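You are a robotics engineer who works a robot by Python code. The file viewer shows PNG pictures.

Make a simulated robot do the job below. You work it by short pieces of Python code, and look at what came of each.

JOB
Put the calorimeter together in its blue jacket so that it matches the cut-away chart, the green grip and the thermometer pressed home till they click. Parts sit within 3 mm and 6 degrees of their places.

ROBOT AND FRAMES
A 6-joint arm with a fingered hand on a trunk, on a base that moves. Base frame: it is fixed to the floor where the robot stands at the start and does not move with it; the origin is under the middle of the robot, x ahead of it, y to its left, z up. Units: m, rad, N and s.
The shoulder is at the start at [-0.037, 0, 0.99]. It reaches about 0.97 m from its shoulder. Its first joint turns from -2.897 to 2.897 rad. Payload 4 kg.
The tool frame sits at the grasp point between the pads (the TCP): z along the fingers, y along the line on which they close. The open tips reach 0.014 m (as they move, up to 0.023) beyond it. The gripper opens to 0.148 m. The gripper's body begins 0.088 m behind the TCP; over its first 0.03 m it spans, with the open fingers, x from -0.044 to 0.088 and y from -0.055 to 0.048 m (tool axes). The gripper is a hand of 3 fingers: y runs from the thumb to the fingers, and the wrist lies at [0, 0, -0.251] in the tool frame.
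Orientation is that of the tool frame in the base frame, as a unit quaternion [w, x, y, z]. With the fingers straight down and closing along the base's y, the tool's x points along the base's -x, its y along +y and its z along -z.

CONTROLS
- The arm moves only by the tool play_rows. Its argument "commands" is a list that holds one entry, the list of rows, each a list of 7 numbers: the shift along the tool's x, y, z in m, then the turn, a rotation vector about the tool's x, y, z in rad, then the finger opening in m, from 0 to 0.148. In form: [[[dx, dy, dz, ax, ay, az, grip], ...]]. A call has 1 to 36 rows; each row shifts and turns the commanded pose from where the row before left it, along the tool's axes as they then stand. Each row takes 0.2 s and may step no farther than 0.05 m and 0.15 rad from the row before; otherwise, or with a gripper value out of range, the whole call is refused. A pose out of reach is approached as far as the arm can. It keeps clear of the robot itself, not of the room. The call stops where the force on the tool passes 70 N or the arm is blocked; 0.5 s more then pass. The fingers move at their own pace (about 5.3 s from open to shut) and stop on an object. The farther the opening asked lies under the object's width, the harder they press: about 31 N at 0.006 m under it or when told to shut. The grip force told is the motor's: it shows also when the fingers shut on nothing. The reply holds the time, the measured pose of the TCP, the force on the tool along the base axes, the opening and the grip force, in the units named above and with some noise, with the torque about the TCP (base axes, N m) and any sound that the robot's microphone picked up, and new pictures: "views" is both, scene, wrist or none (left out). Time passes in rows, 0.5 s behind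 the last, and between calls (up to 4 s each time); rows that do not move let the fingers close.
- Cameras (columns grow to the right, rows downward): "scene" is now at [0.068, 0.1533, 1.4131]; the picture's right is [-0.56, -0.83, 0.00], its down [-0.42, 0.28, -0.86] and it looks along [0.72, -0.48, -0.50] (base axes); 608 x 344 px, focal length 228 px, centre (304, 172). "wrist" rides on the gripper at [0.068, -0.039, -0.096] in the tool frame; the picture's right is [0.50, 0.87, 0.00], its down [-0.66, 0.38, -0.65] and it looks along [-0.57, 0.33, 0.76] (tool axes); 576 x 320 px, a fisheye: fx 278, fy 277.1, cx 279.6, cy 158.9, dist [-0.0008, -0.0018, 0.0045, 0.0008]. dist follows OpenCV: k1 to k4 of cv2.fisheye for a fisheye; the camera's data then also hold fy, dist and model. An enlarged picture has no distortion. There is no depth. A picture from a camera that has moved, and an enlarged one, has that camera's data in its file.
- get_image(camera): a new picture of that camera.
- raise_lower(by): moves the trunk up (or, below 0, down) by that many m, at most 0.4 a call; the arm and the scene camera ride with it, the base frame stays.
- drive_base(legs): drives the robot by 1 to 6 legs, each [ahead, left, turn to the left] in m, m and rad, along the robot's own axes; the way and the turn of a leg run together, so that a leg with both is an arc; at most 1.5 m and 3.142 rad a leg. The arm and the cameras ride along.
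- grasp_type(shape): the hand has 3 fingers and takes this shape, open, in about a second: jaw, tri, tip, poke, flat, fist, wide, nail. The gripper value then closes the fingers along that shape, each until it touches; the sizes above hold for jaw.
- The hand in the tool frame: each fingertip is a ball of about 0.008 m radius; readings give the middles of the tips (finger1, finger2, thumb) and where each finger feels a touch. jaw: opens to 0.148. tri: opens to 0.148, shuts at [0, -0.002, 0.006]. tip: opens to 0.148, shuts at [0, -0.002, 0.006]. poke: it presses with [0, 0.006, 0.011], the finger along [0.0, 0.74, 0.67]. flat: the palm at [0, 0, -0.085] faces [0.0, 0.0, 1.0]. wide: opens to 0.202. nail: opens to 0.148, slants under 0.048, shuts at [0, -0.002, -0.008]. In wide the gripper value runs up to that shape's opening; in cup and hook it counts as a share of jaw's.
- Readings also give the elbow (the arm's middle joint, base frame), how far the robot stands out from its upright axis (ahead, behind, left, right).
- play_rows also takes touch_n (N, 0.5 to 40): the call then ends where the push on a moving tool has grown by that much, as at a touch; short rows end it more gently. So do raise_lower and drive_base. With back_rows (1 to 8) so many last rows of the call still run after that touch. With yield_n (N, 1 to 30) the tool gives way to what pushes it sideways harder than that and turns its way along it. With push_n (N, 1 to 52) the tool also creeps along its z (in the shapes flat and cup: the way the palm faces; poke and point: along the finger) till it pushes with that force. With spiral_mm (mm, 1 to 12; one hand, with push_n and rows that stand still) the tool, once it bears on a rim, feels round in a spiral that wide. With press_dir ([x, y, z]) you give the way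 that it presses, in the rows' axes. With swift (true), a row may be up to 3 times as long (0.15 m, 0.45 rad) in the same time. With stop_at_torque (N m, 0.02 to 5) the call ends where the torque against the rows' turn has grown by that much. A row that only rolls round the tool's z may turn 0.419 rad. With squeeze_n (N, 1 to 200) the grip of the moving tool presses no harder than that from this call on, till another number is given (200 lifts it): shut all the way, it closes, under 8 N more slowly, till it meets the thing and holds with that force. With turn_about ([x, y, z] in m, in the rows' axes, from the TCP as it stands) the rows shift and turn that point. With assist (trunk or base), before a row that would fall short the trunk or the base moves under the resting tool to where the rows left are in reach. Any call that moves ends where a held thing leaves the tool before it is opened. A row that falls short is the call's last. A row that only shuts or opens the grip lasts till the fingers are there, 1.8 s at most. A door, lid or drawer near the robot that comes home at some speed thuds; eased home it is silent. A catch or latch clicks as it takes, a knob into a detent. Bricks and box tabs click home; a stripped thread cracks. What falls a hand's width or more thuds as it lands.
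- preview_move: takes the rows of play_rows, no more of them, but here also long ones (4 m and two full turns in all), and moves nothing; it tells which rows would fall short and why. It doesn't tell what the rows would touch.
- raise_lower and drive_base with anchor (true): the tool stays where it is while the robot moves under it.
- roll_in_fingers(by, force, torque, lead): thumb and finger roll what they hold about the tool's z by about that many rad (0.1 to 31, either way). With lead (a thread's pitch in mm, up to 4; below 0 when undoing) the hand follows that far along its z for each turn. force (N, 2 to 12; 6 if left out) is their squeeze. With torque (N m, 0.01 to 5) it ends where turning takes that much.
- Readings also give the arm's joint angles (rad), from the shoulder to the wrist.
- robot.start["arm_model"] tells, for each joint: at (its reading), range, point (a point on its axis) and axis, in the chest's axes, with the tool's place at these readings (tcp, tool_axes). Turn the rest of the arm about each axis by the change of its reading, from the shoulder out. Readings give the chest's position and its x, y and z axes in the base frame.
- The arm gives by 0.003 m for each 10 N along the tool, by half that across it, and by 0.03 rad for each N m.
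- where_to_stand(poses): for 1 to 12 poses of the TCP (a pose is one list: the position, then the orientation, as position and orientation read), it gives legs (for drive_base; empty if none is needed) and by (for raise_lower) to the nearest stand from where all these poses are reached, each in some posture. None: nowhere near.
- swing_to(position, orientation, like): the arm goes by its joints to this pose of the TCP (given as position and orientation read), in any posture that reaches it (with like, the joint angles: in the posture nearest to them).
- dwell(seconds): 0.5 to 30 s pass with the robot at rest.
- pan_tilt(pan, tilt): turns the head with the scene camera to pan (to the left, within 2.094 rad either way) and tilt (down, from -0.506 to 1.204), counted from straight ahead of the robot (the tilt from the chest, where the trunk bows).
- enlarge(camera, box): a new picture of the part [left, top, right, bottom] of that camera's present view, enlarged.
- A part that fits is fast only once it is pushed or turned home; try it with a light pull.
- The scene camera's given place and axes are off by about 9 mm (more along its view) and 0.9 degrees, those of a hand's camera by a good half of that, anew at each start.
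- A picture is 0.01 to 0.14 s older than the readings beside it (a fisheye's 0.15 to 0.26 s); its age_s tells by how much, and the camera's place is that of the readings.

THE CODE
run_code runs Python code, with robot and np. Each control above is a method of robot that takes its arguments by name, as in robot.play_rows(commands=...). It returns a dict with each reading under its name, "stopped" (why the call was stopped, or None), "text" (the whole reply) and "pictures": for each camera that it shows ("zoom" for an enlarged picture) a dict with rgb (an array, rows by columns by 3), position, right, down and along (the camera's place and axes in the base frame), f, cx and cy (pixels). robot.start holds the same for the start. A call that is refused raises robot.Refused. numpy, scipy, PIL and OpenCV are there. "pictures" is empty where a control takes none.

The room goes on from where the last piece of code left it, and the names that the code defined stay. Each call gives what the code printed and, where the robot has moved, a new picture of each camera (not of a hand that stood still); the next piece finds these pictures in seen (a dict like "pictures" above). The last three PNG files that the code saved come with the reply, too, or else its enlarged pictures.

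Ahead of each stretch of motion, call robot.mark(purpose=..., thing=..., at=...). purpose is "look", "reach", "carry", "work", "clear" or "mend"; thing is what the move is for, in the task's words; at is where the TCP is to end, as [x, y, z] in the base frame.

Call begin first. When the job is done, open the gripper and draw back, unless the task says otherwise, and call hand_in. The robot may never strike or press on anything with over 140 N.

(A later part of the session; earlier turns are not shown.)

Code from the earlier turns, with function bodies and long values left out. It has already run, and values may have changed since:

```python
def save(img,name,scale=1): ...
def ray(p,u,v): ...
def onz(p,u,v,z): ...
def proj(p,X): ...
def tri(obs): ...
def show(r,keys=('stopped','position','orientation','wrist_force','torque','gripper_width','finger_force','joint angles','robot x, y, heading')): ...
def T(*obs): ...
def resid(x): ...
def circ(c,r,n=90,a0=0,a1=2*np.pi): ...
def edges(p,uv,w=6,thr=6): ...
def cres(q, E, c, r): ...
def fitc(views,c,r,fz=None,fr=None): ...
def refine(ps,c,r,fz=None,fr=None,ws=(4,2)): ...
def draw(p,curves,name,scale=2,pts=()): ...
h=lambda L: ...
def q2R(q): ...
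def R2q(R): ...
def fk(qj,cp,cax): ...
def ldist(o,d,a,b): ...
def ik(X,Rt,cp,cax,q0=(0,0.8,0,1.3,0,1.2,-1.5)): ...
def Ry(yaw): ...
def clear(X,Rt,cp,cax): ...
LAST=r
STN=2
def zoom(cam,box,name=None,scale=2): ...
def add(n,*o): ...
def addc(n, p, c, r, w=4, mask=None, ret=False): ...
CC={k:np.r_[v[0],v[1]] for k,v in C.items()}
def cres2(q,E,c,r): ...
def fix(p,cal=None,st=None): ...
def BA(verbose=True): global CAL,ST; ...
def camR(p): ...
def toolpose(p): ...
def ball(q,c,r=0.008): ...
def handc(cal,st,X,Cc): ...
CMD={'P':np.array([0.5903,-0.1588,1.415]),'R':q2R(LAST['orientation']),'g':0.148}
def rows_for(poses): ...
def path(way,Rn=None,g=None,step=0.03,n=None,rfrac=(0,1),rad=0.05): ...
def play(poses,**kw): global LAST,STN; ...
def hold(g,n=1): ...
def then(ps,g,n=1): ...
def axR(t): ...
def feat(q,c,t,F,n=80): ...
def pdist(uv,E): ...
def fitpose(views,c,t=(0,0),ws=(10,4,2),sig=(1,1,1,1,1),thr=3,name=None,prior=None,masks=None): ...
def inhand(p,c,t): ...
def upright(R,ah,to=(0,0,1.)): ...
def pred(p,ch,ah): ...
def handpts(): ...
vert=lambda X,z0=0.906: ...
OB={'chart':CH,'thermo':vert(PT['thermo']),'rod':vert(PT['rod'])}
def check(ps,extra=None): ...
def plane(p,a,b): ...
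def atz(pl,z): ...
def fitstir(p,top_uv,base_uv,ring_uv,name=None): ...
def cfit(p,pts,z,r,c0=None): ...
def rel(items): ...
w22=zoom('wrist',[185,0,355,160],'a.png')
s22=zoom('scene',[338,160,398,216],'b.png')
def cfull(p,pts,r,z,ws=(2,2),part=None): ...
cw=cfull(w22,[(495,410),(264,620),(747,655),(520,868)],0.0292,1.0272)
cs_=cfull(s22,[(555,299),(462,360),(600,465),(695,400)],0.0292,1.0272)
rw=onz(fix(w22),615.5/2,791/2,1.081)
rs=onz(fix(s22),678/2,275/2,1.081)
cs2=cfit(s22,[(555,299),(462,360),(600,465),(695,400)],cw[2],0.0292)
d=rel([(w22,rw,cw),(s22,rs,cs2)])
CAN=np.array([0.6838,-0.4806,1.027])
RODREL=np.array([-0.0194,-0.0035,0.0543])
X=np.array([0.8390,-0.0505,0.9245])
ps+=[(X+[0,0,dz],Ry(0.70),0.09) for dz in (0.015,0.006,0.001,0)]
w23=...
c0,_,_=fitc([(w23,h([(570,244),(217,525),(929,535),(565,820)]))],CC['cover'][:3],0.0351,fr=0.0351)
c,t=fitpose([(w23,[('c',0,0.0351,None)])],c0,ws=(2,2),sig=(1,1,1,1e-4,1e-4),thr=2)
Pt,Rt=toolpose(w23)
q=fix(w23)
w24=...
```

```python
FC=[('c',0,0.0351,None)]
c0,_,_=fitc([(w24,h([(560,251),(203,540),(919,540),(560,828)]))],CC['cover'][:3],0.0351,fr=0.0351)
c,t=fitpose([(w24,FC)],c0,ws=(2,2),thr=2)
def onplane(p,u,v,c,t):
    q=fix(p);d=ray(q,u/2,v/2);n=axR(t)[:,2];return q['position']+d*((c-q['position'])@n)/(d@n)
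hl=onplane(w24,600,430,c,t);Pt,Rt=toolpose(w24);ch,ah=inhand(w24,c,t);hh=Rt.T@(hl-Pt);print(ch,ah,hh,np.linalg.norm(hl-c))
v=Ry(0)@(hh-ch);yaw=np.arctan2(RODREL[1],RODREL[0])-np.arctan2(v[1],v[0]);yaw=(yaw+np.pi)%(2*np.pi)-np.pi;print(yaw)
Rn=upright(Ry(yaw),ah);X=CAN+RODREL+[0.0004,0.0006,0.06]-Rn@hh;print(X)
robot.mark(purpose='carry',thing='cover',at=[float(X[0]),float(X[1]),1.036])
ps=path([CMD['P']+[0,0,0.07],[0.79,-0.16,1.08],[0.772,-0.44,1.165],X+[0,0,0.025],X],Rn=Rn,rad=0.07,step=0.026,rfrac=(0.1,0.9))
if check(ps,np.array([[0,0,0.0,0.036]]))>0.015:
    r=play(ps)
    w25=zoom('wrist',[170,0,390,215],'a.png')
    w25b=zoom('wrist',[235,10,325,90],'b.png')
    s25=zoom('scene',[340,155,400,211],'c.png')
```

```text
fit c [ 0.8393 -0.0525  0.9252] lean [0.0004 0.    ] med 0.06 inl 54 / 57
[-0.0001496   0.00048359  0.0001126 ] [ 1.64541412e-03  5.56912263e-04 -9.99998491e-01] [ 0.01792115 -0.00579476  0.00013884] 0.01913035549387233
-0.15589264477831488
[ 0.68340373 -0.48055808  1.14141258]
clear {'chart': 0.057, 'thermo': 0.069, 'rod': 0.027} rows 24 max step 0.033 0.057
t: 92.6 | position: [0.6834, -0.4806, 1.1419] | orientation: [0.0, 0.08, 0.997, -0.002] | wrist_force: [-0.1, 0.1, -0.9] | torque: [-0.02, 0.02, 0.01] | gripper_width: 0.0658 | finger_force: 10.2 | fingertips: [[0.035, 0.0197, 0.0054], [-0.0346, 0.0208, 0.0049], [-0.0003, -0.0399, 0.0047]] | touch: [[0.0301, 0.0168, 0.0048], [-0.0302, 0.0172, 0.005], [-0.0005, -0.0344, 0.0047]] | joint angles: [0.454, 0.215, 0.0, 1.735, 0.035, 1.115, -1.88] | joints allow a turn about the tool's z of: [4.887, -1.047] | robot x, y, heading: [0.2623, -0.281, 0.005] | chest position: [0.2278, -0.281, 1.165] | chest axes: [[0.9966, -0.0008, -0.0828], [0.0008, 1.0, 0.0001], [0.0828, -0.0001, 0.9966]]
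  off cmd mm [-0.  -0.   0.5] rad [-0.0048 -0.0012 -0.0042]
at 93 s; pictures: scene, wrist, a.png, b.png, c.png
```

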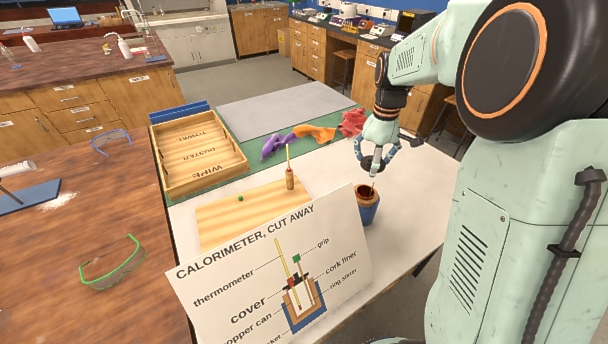

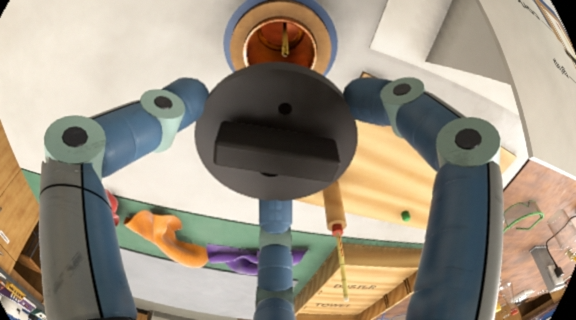

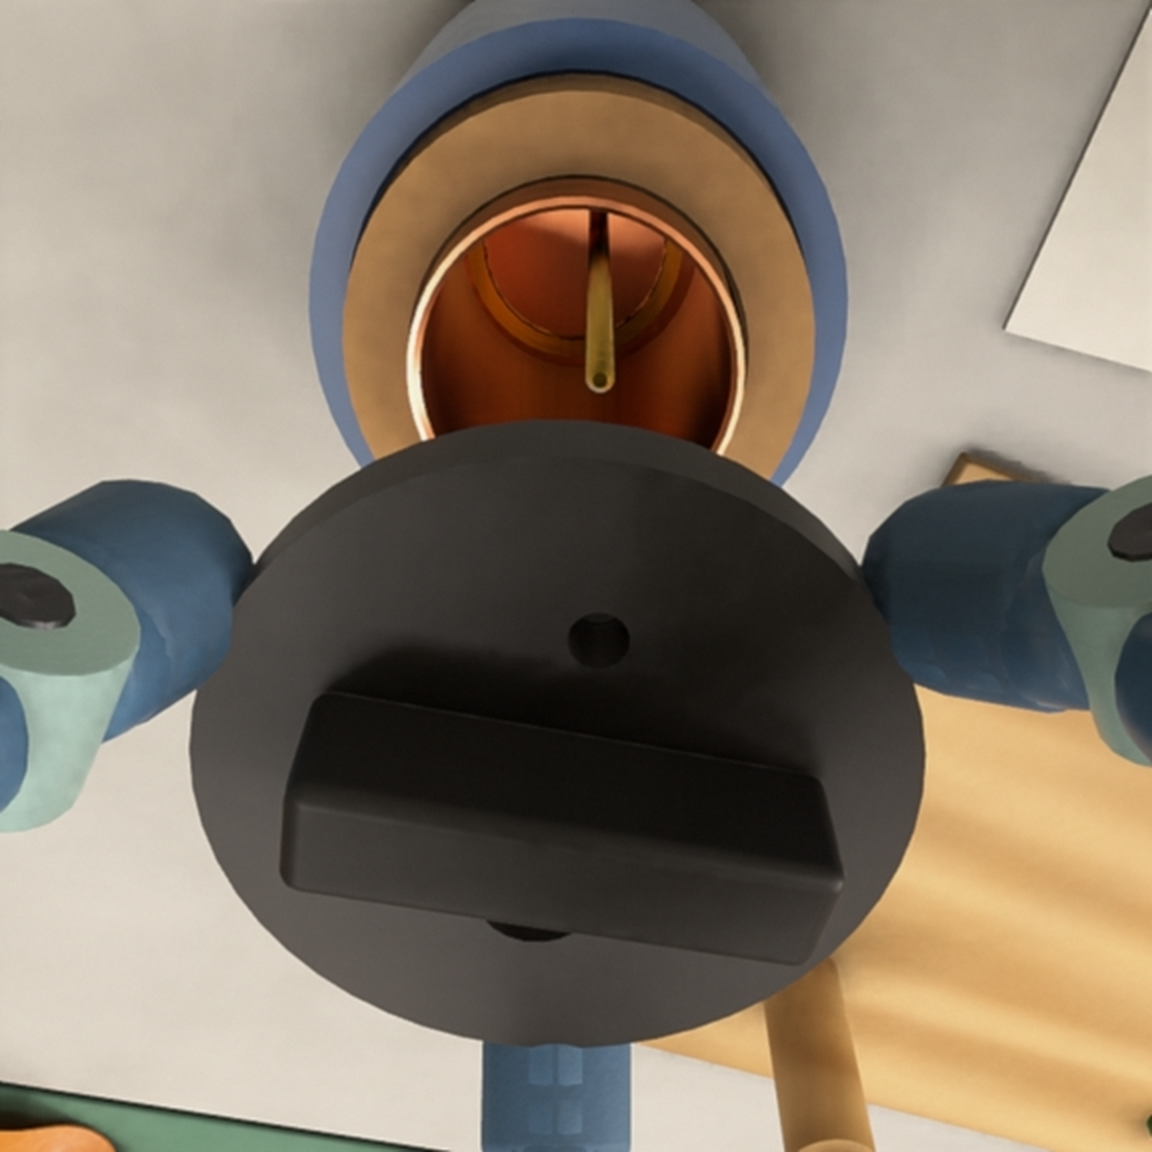

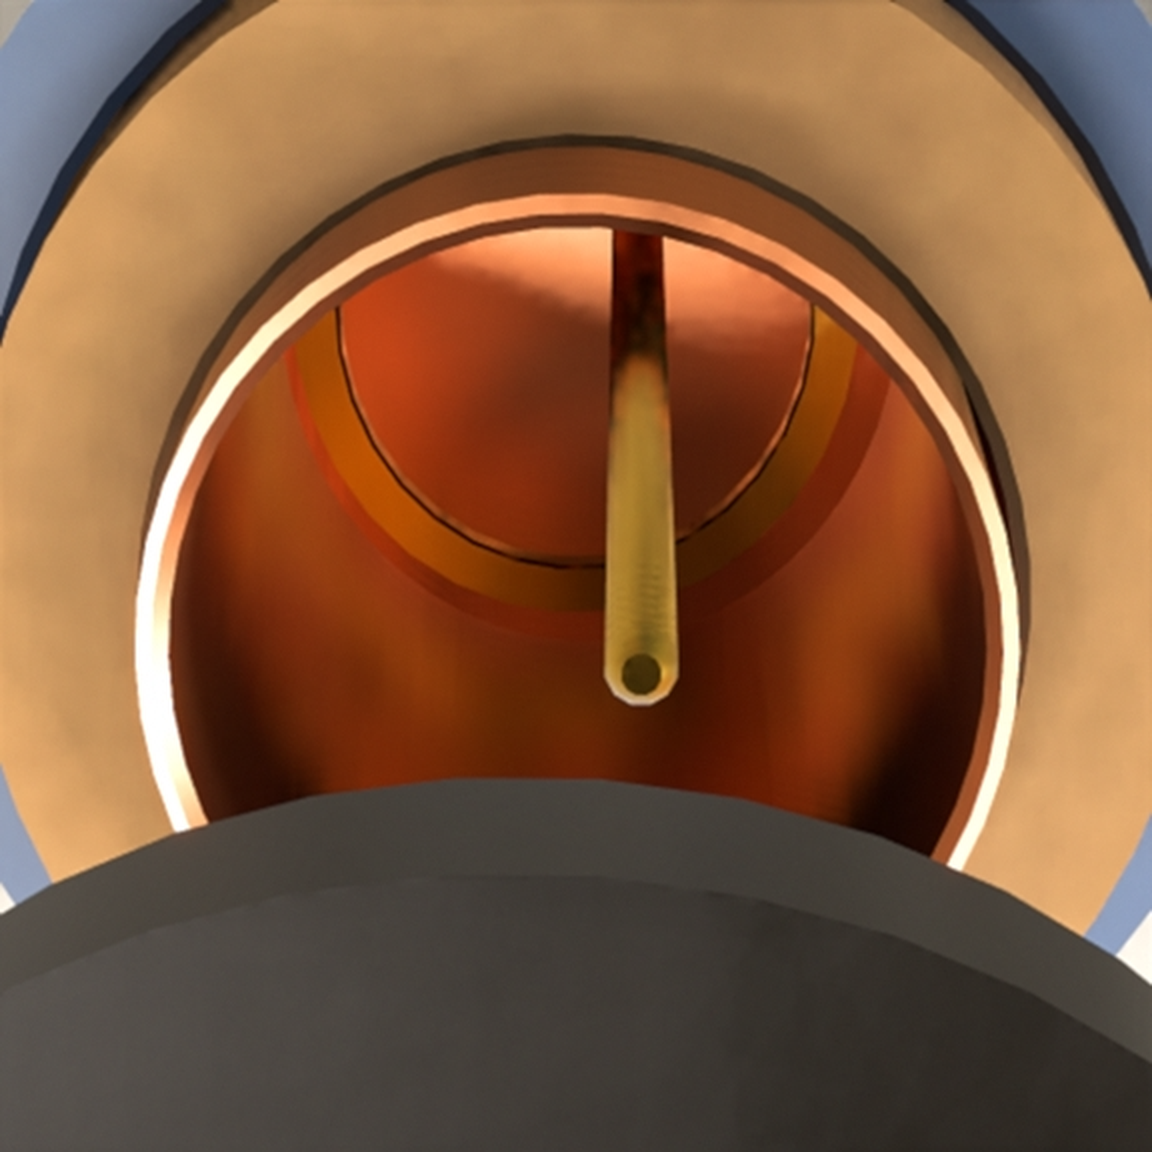

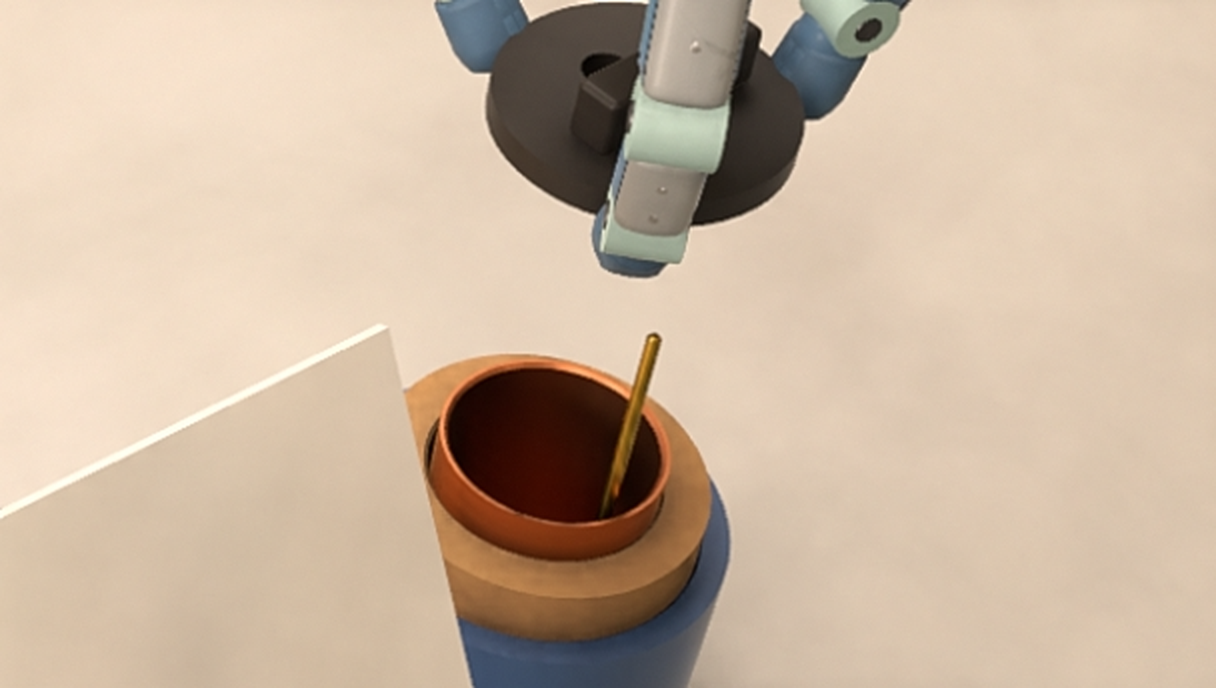

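```python
c,t=fitpose([(w25,FC+[('c',-0.0078,0.0351,(0,0.7))])],*pred(w25,ch,ah),ws=(3,2),thr=1.5)
hl=onplane(w25,599,640,c,t);print('hole',hl,'tool',toolpose(w25)[0],CMD['P'])
cw=cfull(w25b,[(580,194),(136,640),(1020,660)],0.0292,1.027,part=(0,1.8))
lw=cfull(w25,[(580,87),(342,330),(816,330)],0.0424,1.0155,part=(0,1.9))
for z in (1.0803,1.0813,1.0823,cw[2]+0.0543):
    rw=onz(fix(w25b),641/2,674/2,z);print(z,rw,'rod-hole',((rw-hl)*1000).round(1),'rod-can',((rw-cw)*1000).round(1))
print('can-cover',((cw-c)*1000).round(1))
```

```text
fit c [ 0.6836 -0.4808  1.1426] lean [-0.0002  0.0025] med 0.16 inl 115 / 115
hole [ 0.66470872 -0.4839889   1.14257755] tool [ 0.68305792 -0.481025    1.14264517] [ 0.68340373 -0.48055808  1.14141258]
fit c [ 0.6837 -0.4803  1.0227] lean [-0. -0.] med 0.2 inl 29 / 31
fit c [ 0.6826 -0.4823  1.003 ] lean [ 0. -0.] med 0.62 inl 15 / 20
1.0803 [ 0.66342282 -0.48411686  1.0803    ] rod-hole [ -1.3  -0.1 -62.3] rod-can [-20.3  -3.8  57.6]
1.0813 [ 0.66311152 -0.48424654  1.0813    ] rod-hole [ -1.6  -0.3 -61.3] rod-can [-20.6  -4.   58.6]
1.0823 [ 0.66280023 -0.48437621  1.0823    ] rod-hole [ -1.9  -0.4 -60.3] rod-can [-20.9  -4.1  59.6]
1.0770335399673012 [ 0.66443964 -0.48369327  1.07703354] rod-hole [ -0.3   0.3 -65.5] rod-can [-19.3  -3.4  54.3]
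can-cover [   0.2    0.5 -119.8]
at 93 s; pictures: none, as the robot has not moved
```

```python
for p,r_,z,c0,part in ((w25,0.0511,0.9993,[0.6849,-0.4801],1.9),(w25,0.0424,1.0155,[0.6842,-0.4802],1.9),(w25b,0.0292,1.027,[0.6826,-0.4808],1.7)):
    a,_=fitpose([(p,[('c',0,r_,(0,part))])],c0+[z],ws=(6,3,2),sig=(1,1,1e-5,1e-5,1e-5))
    a,_=fitpose([(p,[('c',0,r_,(0,part))])],a,ws=(3,2),sig=(1,1,1,1e-5,1e-5),name='a.png')
print(tri([(fix(w25b),641/2,674/2),(fix(s25),654/2,336/2)]),tri([(fix(w25b),641/2,674/2),(fix(w22),615.5/2,791/2)]))
cs_,_=fitpose([(s25,[('c',0,0.0351,(np.pi,1.7)),('c',-0.0078,0.0351,(0,1.4))])],c,t,ws=(4,2),sig=(1,1,1e-5,1e-5,1e-5),thr=6,name='b.png')
print('rod by scene',onz(fix(s25),654/2,336/2,1.0813))
d=rel([(w25b,onz(fix(w25b),641/2,674/2,1.0813),c),(s25,onz(fix(s25),654/2,336/2,1.0813),cs_)]);print((d-(hl-c))*1000)
```

```text
fit c [ 0.6847 -0.4797  0.9993] lean [-0. -0.] med 0.38 inl 28 / 32
fit c [ 0.685  -0.4797  0.9942] lean [0. 0.] med 0.03 inl 60 / 60
fit c [ 0.6836 -0.4798  1.0155] lean [-0. -0.] med 0.17 inl 28 / 29
fit c [ 0.6843 -0.4797  1.0105] lean [ 0. -0.] med 0.1 inl 58 / 58
fit c [ 0.683  -0.4807  1.027 ] lean [-0.  0.] med 0.4 inl 27 / 35
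fit c [ 0.6839 -0.4802  1.0219] lean [ 0. -0.] med 0.15 inl 60 / 60
(array([ 0.66344922, -0.48409983,  1.0808839 ]), [array([0.1, 2.4]), array([0.4, 0.3])]) (array([ 0.66361329, -0.48432956,  1.08208813]), [array([-2.7,  7.5]), array([ 3.3, -2.3])])
fit c [ 0.6825 -0.4812  1.1426] lean [-0.0002  0.0025] med 0.25 inl 78 / 82
rod by scene [ 0.66338615 -0.48374535  1.0813    ]
rel mm [-19.6  -3.1 -61.8] miss [0.0008 0.0008]
[ -0.709004     0.13343528 -61.79454964]
at 93 s; pictures: a.png, b.png
```

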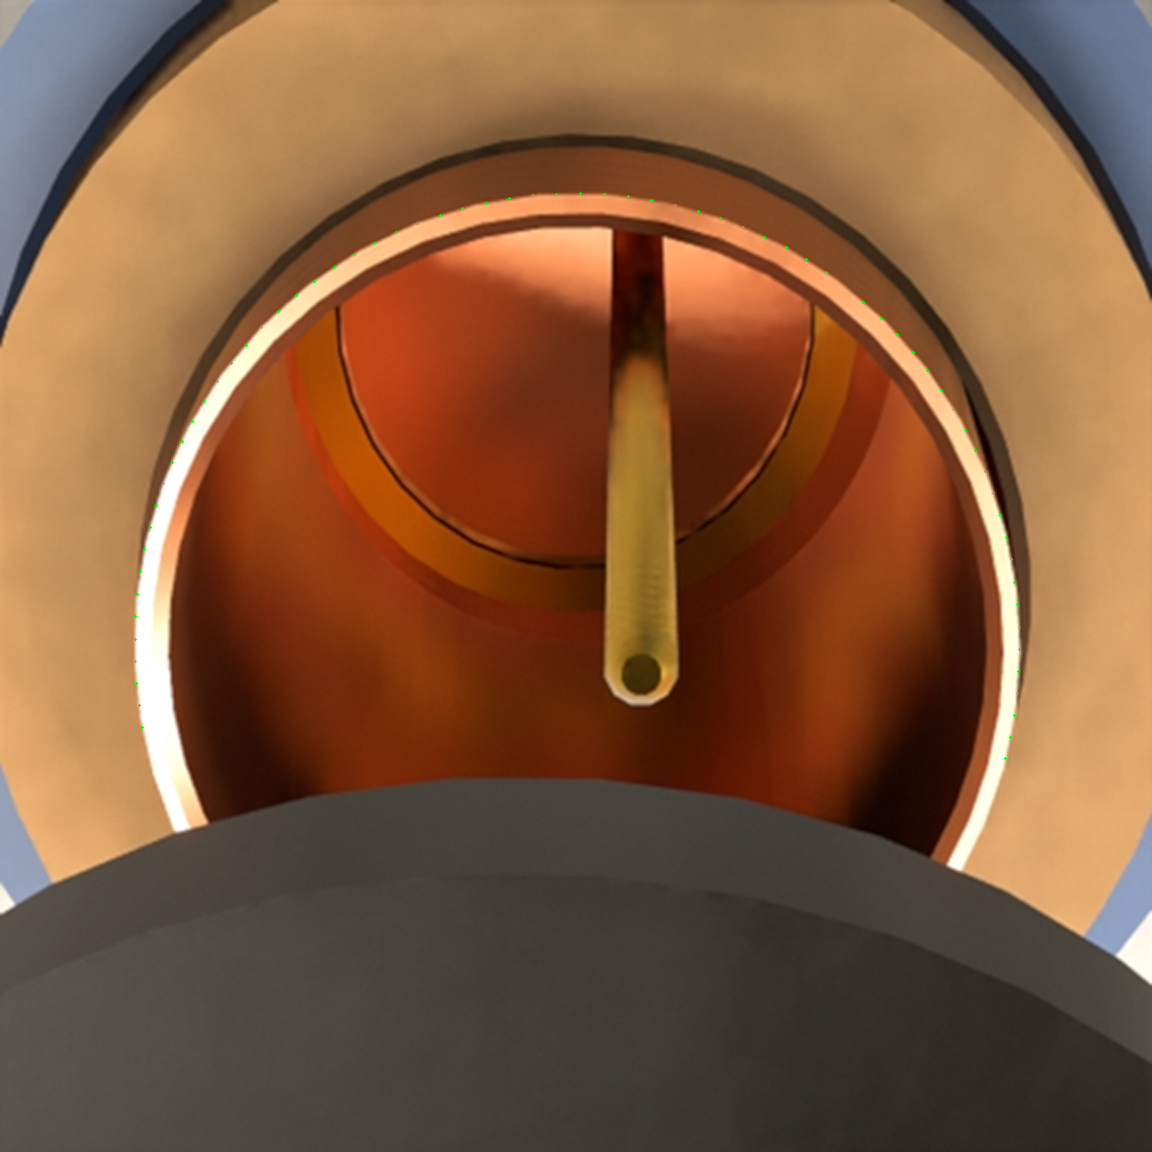

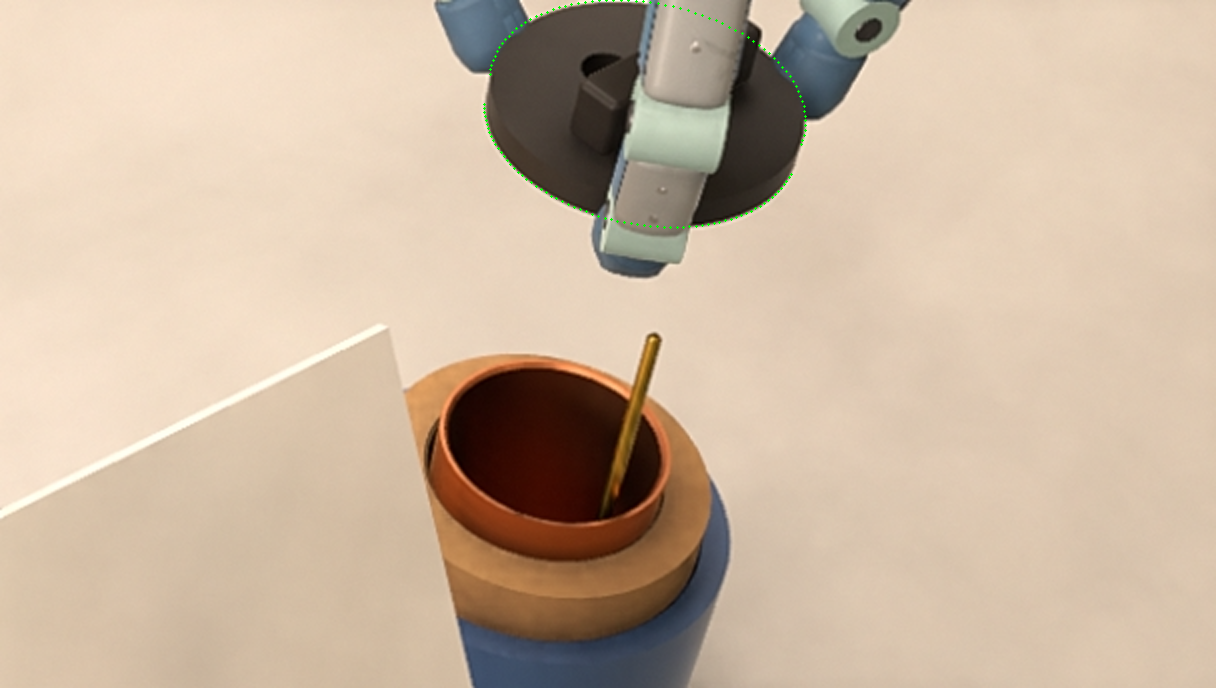

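```python
w26=zoom('wrist',[170,0,390,215]);w26b=zoom('wrist',[235,10,325,90],'b.png');s26=zoom('scene',[340,155,400,211],'c.png')
print(w26['position'],w25['position'],w26['age_s'])
for p,r_,z,c0,part in ((w26,0.0511,0.997,[0.6849,-0.4799],1.9),(w26,0.0424,1.013,[0.6842,-0.4799],1.9),(w26b,0.0292,1.0245,[0.6835,-0.4804],1.7)):
    a,_=fitpose([(p,[('c',0,r_,(0,part))])],c0+[z],ws=(4,3,2),sig=(1,1,1,1e-5,1e-5),name='a.png')
```

```text
[ 0.6099 -0.5083  1.2389] [ 0.6099 -0.5083  1.2389] 0.222
fit c [ 0.685  -0.4797  0.9942] lean [0. 0.] med 0.02 inl 60 / 60
fit c [ 0.6842 -0.4797  1.0105] lean [0. 0.] med 0.05 inl 57 / 58
fit c [ 0.6839 -0.4802  1.0219] lean [0. 0.] med 0.24 inl 60 / 60
at 93 s; pictures: b.png, c.png, a.png
```

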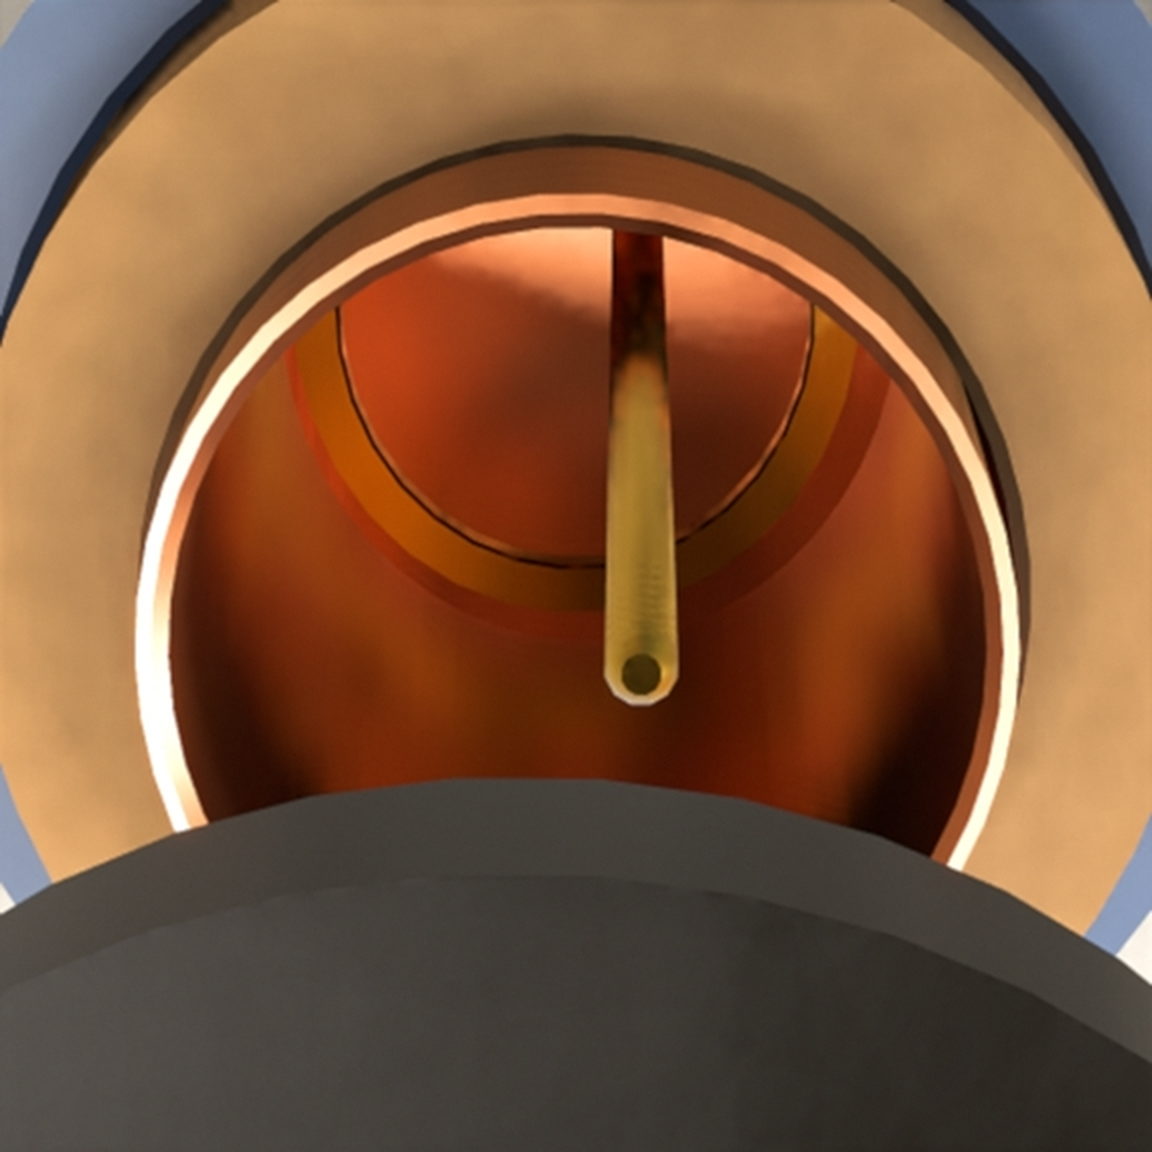

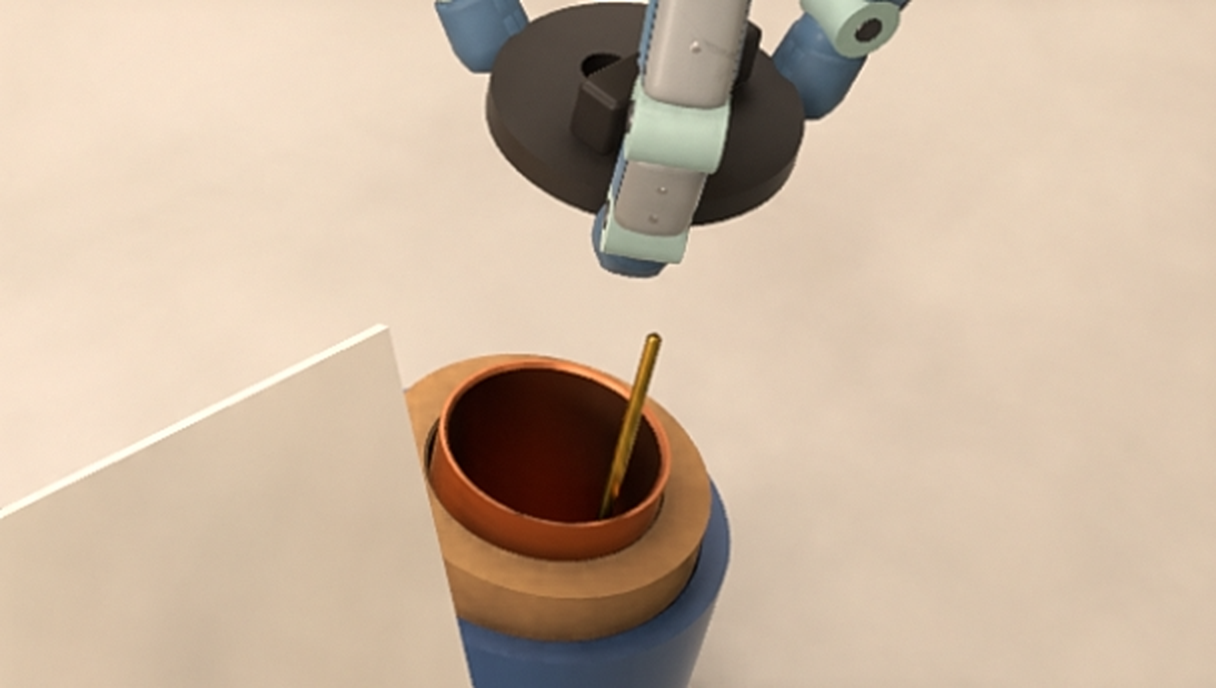

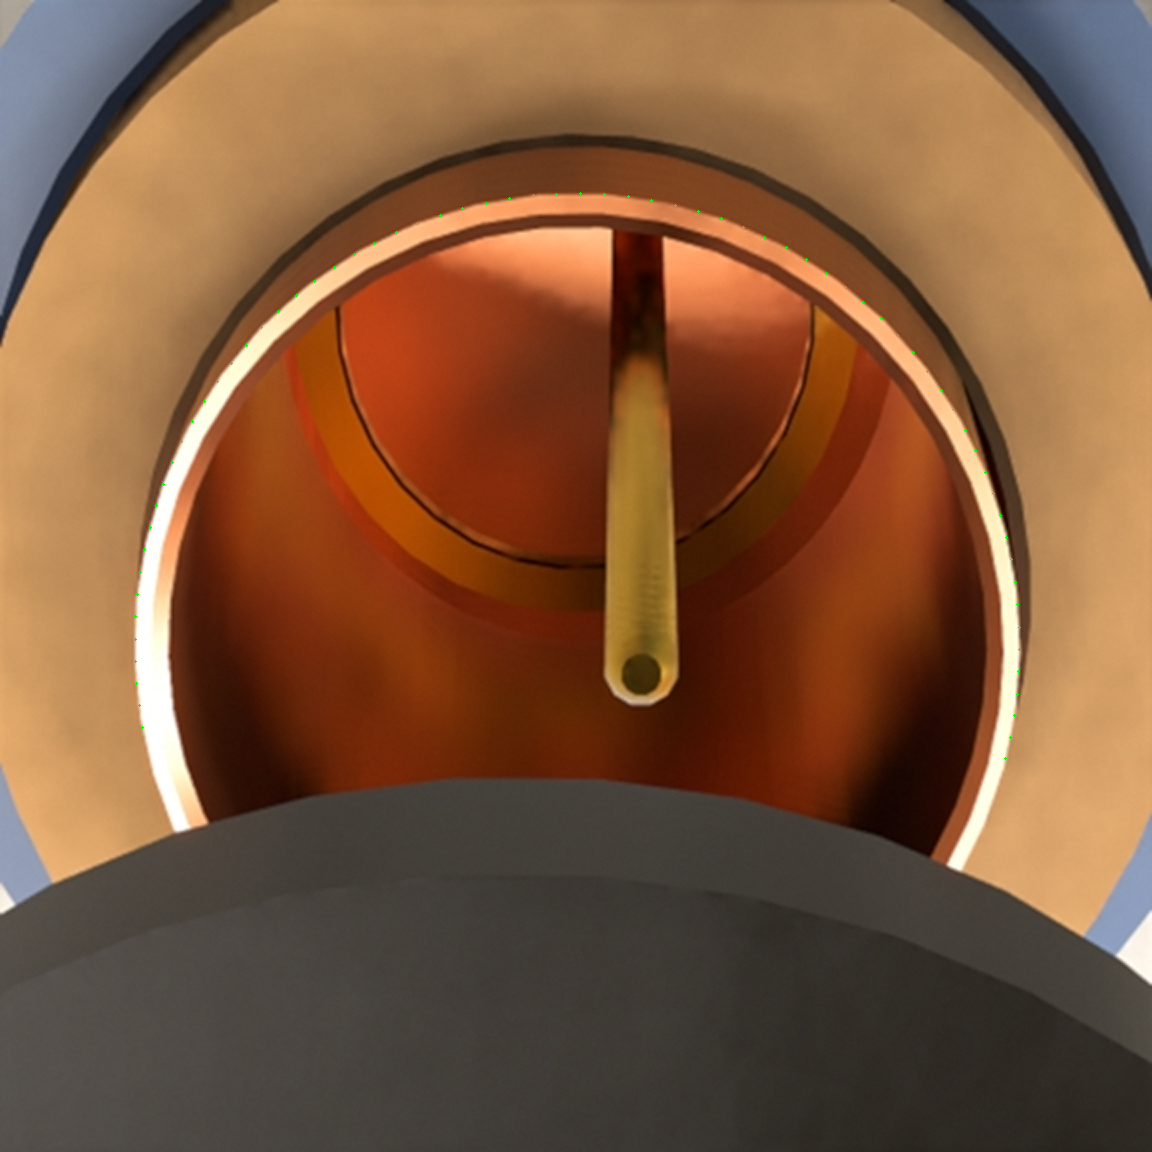

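```python
def settle(s=0.5):
    global STN,LAST
    r=robot.dwell(seconds=s);STN+=1;LAST=r
    print('rest',r['t'],r['position'],r['orientation'],r.get('mean force'),r['gripper_width'],r['finger_force'],r.get('touch'),r.get('sound'))
    return r
settle()
w26=zoom('wrist',[170,0,390,215]);w26b=zoom('wrist',[235,10,325,90],'b.png');s26=zoom('scene',[340,155,400,211],'c.png')
print(w26['position'],w25['position'],w26['age_s'])
for p,r_,z,c0,part in ((w26,0.0511,0.997,[0.6849,-0.4799],1.9),(w26,0.0424,1.013,[0.6842,-0.4799],1.9)):
    a,_=fitpose([(p,[('c',0,r_,(0,part))])],c0+[z],ws=(4,3,2),sig=(1,1,1,1e-5,1e-5),name='a.png')
```

```text
rest 93.1 [0.6834, -0.4805, 1.1422] [-0.001, 0.08, 0.997, -0.004] [0.05, 0.37, -0.43] 0.0658 10.6 [[0.0311, 0.0173, 0.0054], [-0.0291, 0.0166, 0.0052], [0.0002, -0.0351, 0.004]] None
[ 0.6098 -0.5081  1.2393] [ 0.6099 -0.5083  1.2389] 0.2
fit c [ 0.6851 -0.4796  0.9985] lean [0. 0.] med 0.02 inl 60 / 60
fit c [ 0.6843 -0.4797  1.0147] lean [ 0. -0.] med 0.03 inl 57 / 57
at 93 s; pictures: scene, wrist, b.png, c.png, a.png
```

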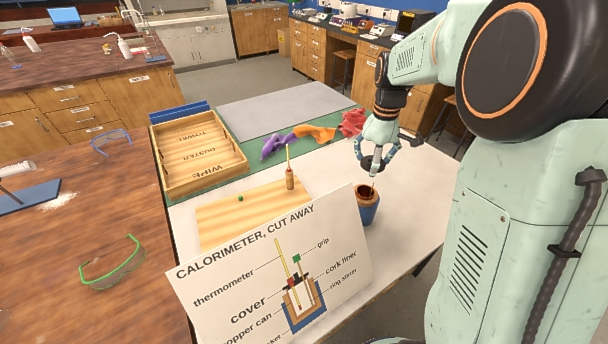

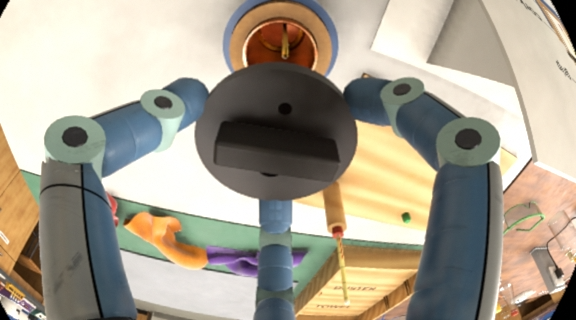

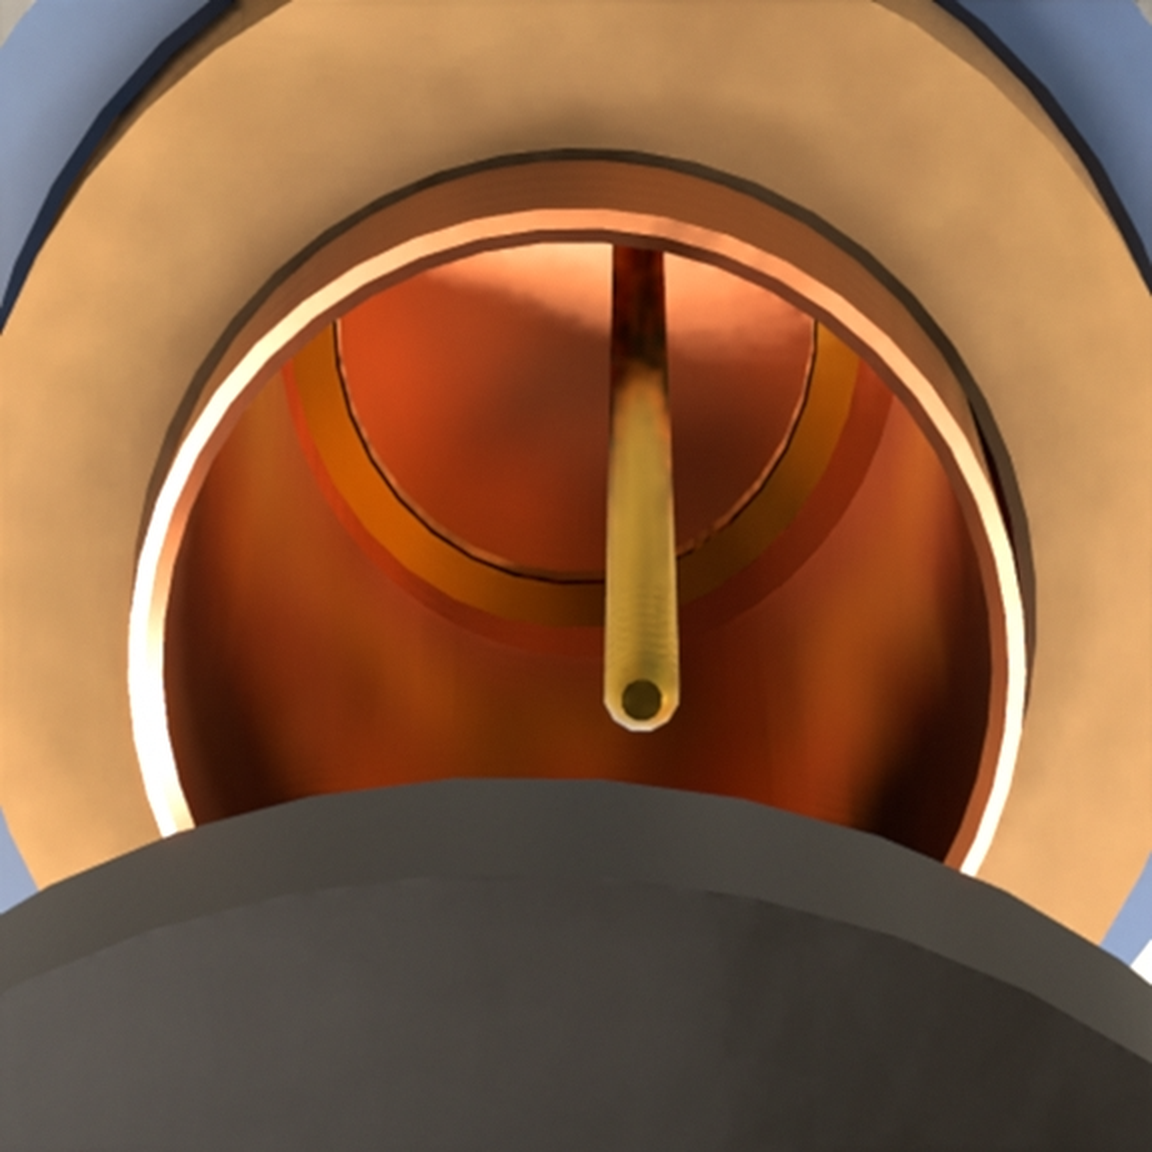

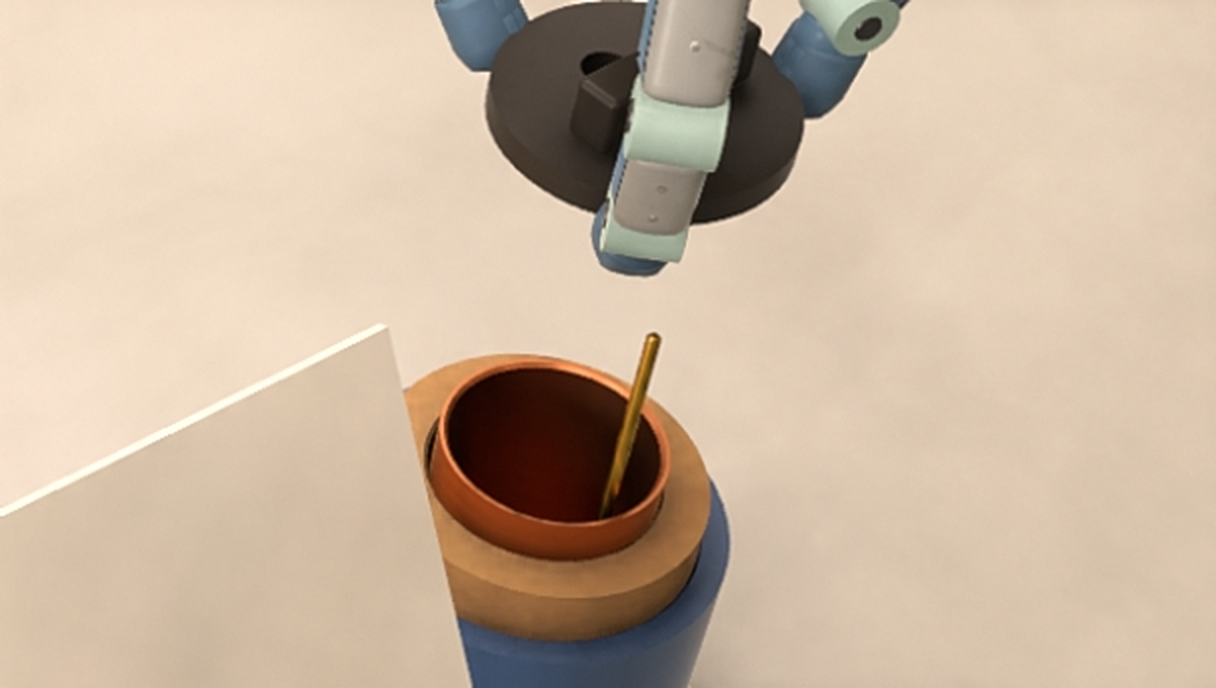

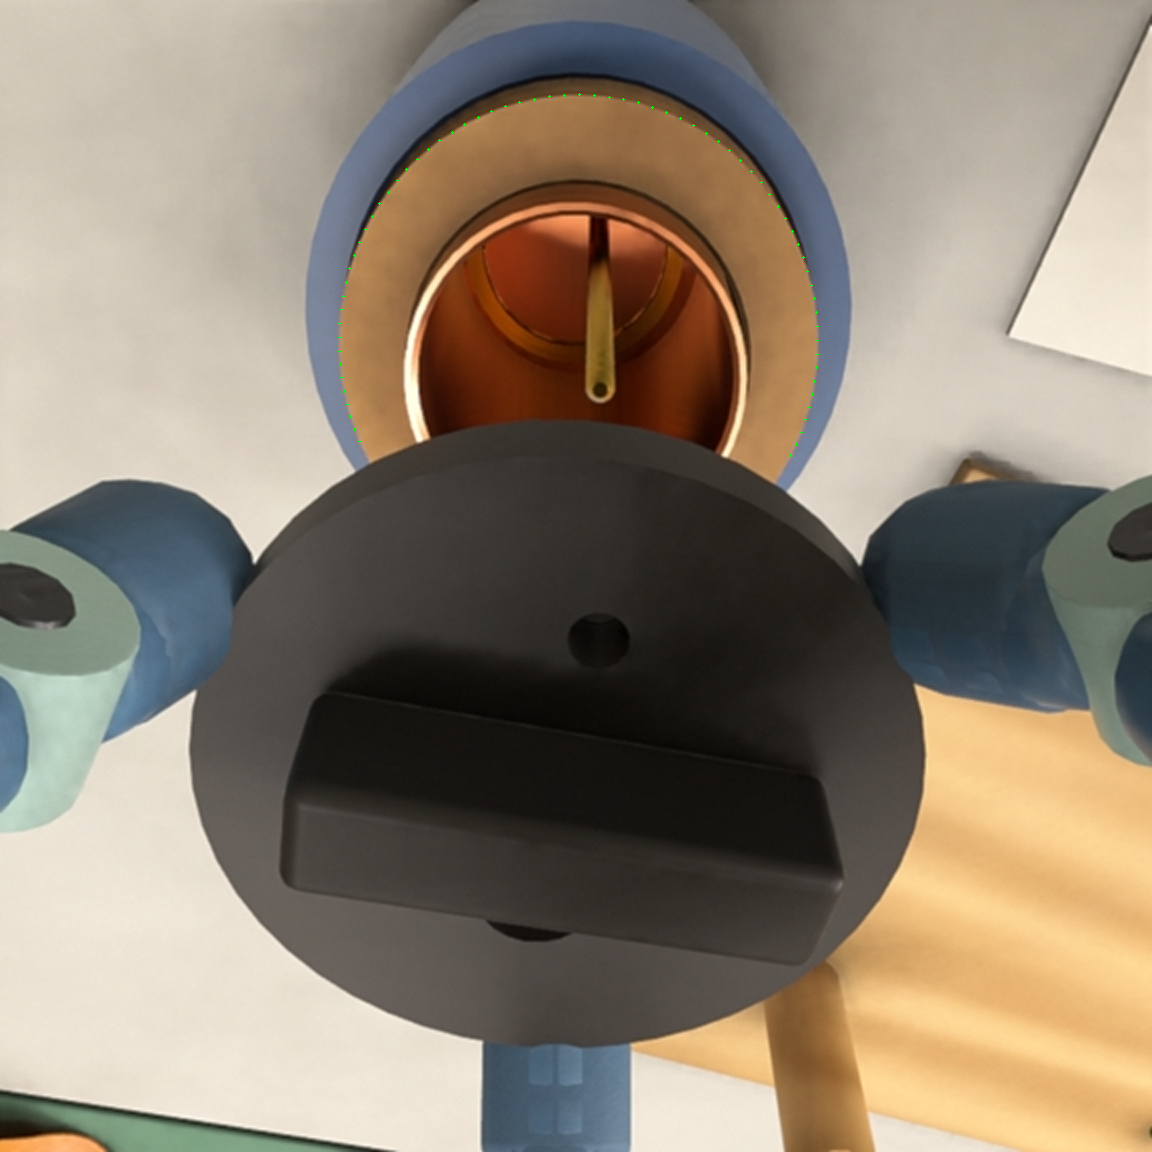

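```python
c,t=fitpose([(w26,FC+[('c',-0.0078,0.0351,(0,0.7))])],*pred(w26,ch,ah),ws=(3,2),thr=1.5)
hl=onplane(w26,598.5,640,c,t);hb=hl-0.015*axR(t)[:,2]
cw=cfull(w26b,[(580,208),(128,665),(1027,685)],0.0292,1.0265,part=(0,1.7))
rw=onz(fix(w26b),641.5/2,699.5/2,cw[2]+0.0543);print('rod-hole',((rw-hb)*1000).round(1),'rod-can',((rw-cw)*1000).round(1),'can-cover',((cw-c)*1000).round(1))
d=rw-hb;dc=cw-c
if np.hypot(*d[:2])<0.002:
    X=CMD['P']+[d[0],d[1],0];XC=CMD['P']+[dc[0],dc[1],0]
    robot.mark(purpose='carry',thing='cover',at=[float(XC[0]),float(XC[1]),1.035])
    ps=[(np.array([X[0],X[1],z]),CMD['R'],CMD['g']) for z in np.r_[np.arange(1.1365,1.101,-0.005),1.0985,1.096,1.0935,1.091,1.088,1.084,1.079,1.074,1.071]]
    r=play(ps,touch_n=3)
    w27=zoom('wrist',[170,0,390,215],'a.png')
```

```text
fit c [ 0.6835 -0.4807  1.143 ] lean [-0.0002  0.0031] med 0.19 inl 114 / 114
fit c [ 0.6838 -0.4802  1.0263] lean [ 0. -0.] med 0.22 inl 60 / 60
rod-hole [ -0.1   0.4 -47.4] rod-can [-19.3  -3.4  54.3] can-cover [   0.3    0.5 -116.7]
t: 96.9 | position: [0.6835, -0.4808, 1.0711] | orientation: [0.0, 0.079, 0.997, -0.002] | wrist_force: [0.6, 0.1, -0.7] | torque: [0.02, 0.02, -0.02] | gripper_width: 0.0658 | finger_force: 10.1 | fingertips: [[0.035, 0.0197, 0.0054], [-0.0346, 0.0208, 0.0049], [-0.0003, -0.0399, 0.0047]] | touch: [[0.0298, 0.0169, 0.0051], [-0.0303, 0.0176, 0.0055], [-0.0001, -0.0343, 0.0044]] | joint angles: [0.447, 0.293, 0.0, 1.841, 0.038, 0.93, -1.881] | joints allow a turn about the tool's z of: [4.887, -1.047] | robot x, y, heading: [0.2623, -0.281, 0.005] | chest position: [0.2278, -0.281, 1.165] | chest axes: [[0.9966, -0.0008, -0.0827], [0.0008, 1.0, 0.0], [0.0827, -0.0001, 0.9966]]
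  off cmd mm [ 0.2 -0.7  0.1] rad [-0.0048 -0.0012 -0.0022]
at 97 s; pictures: scene, wrist, a.png
```

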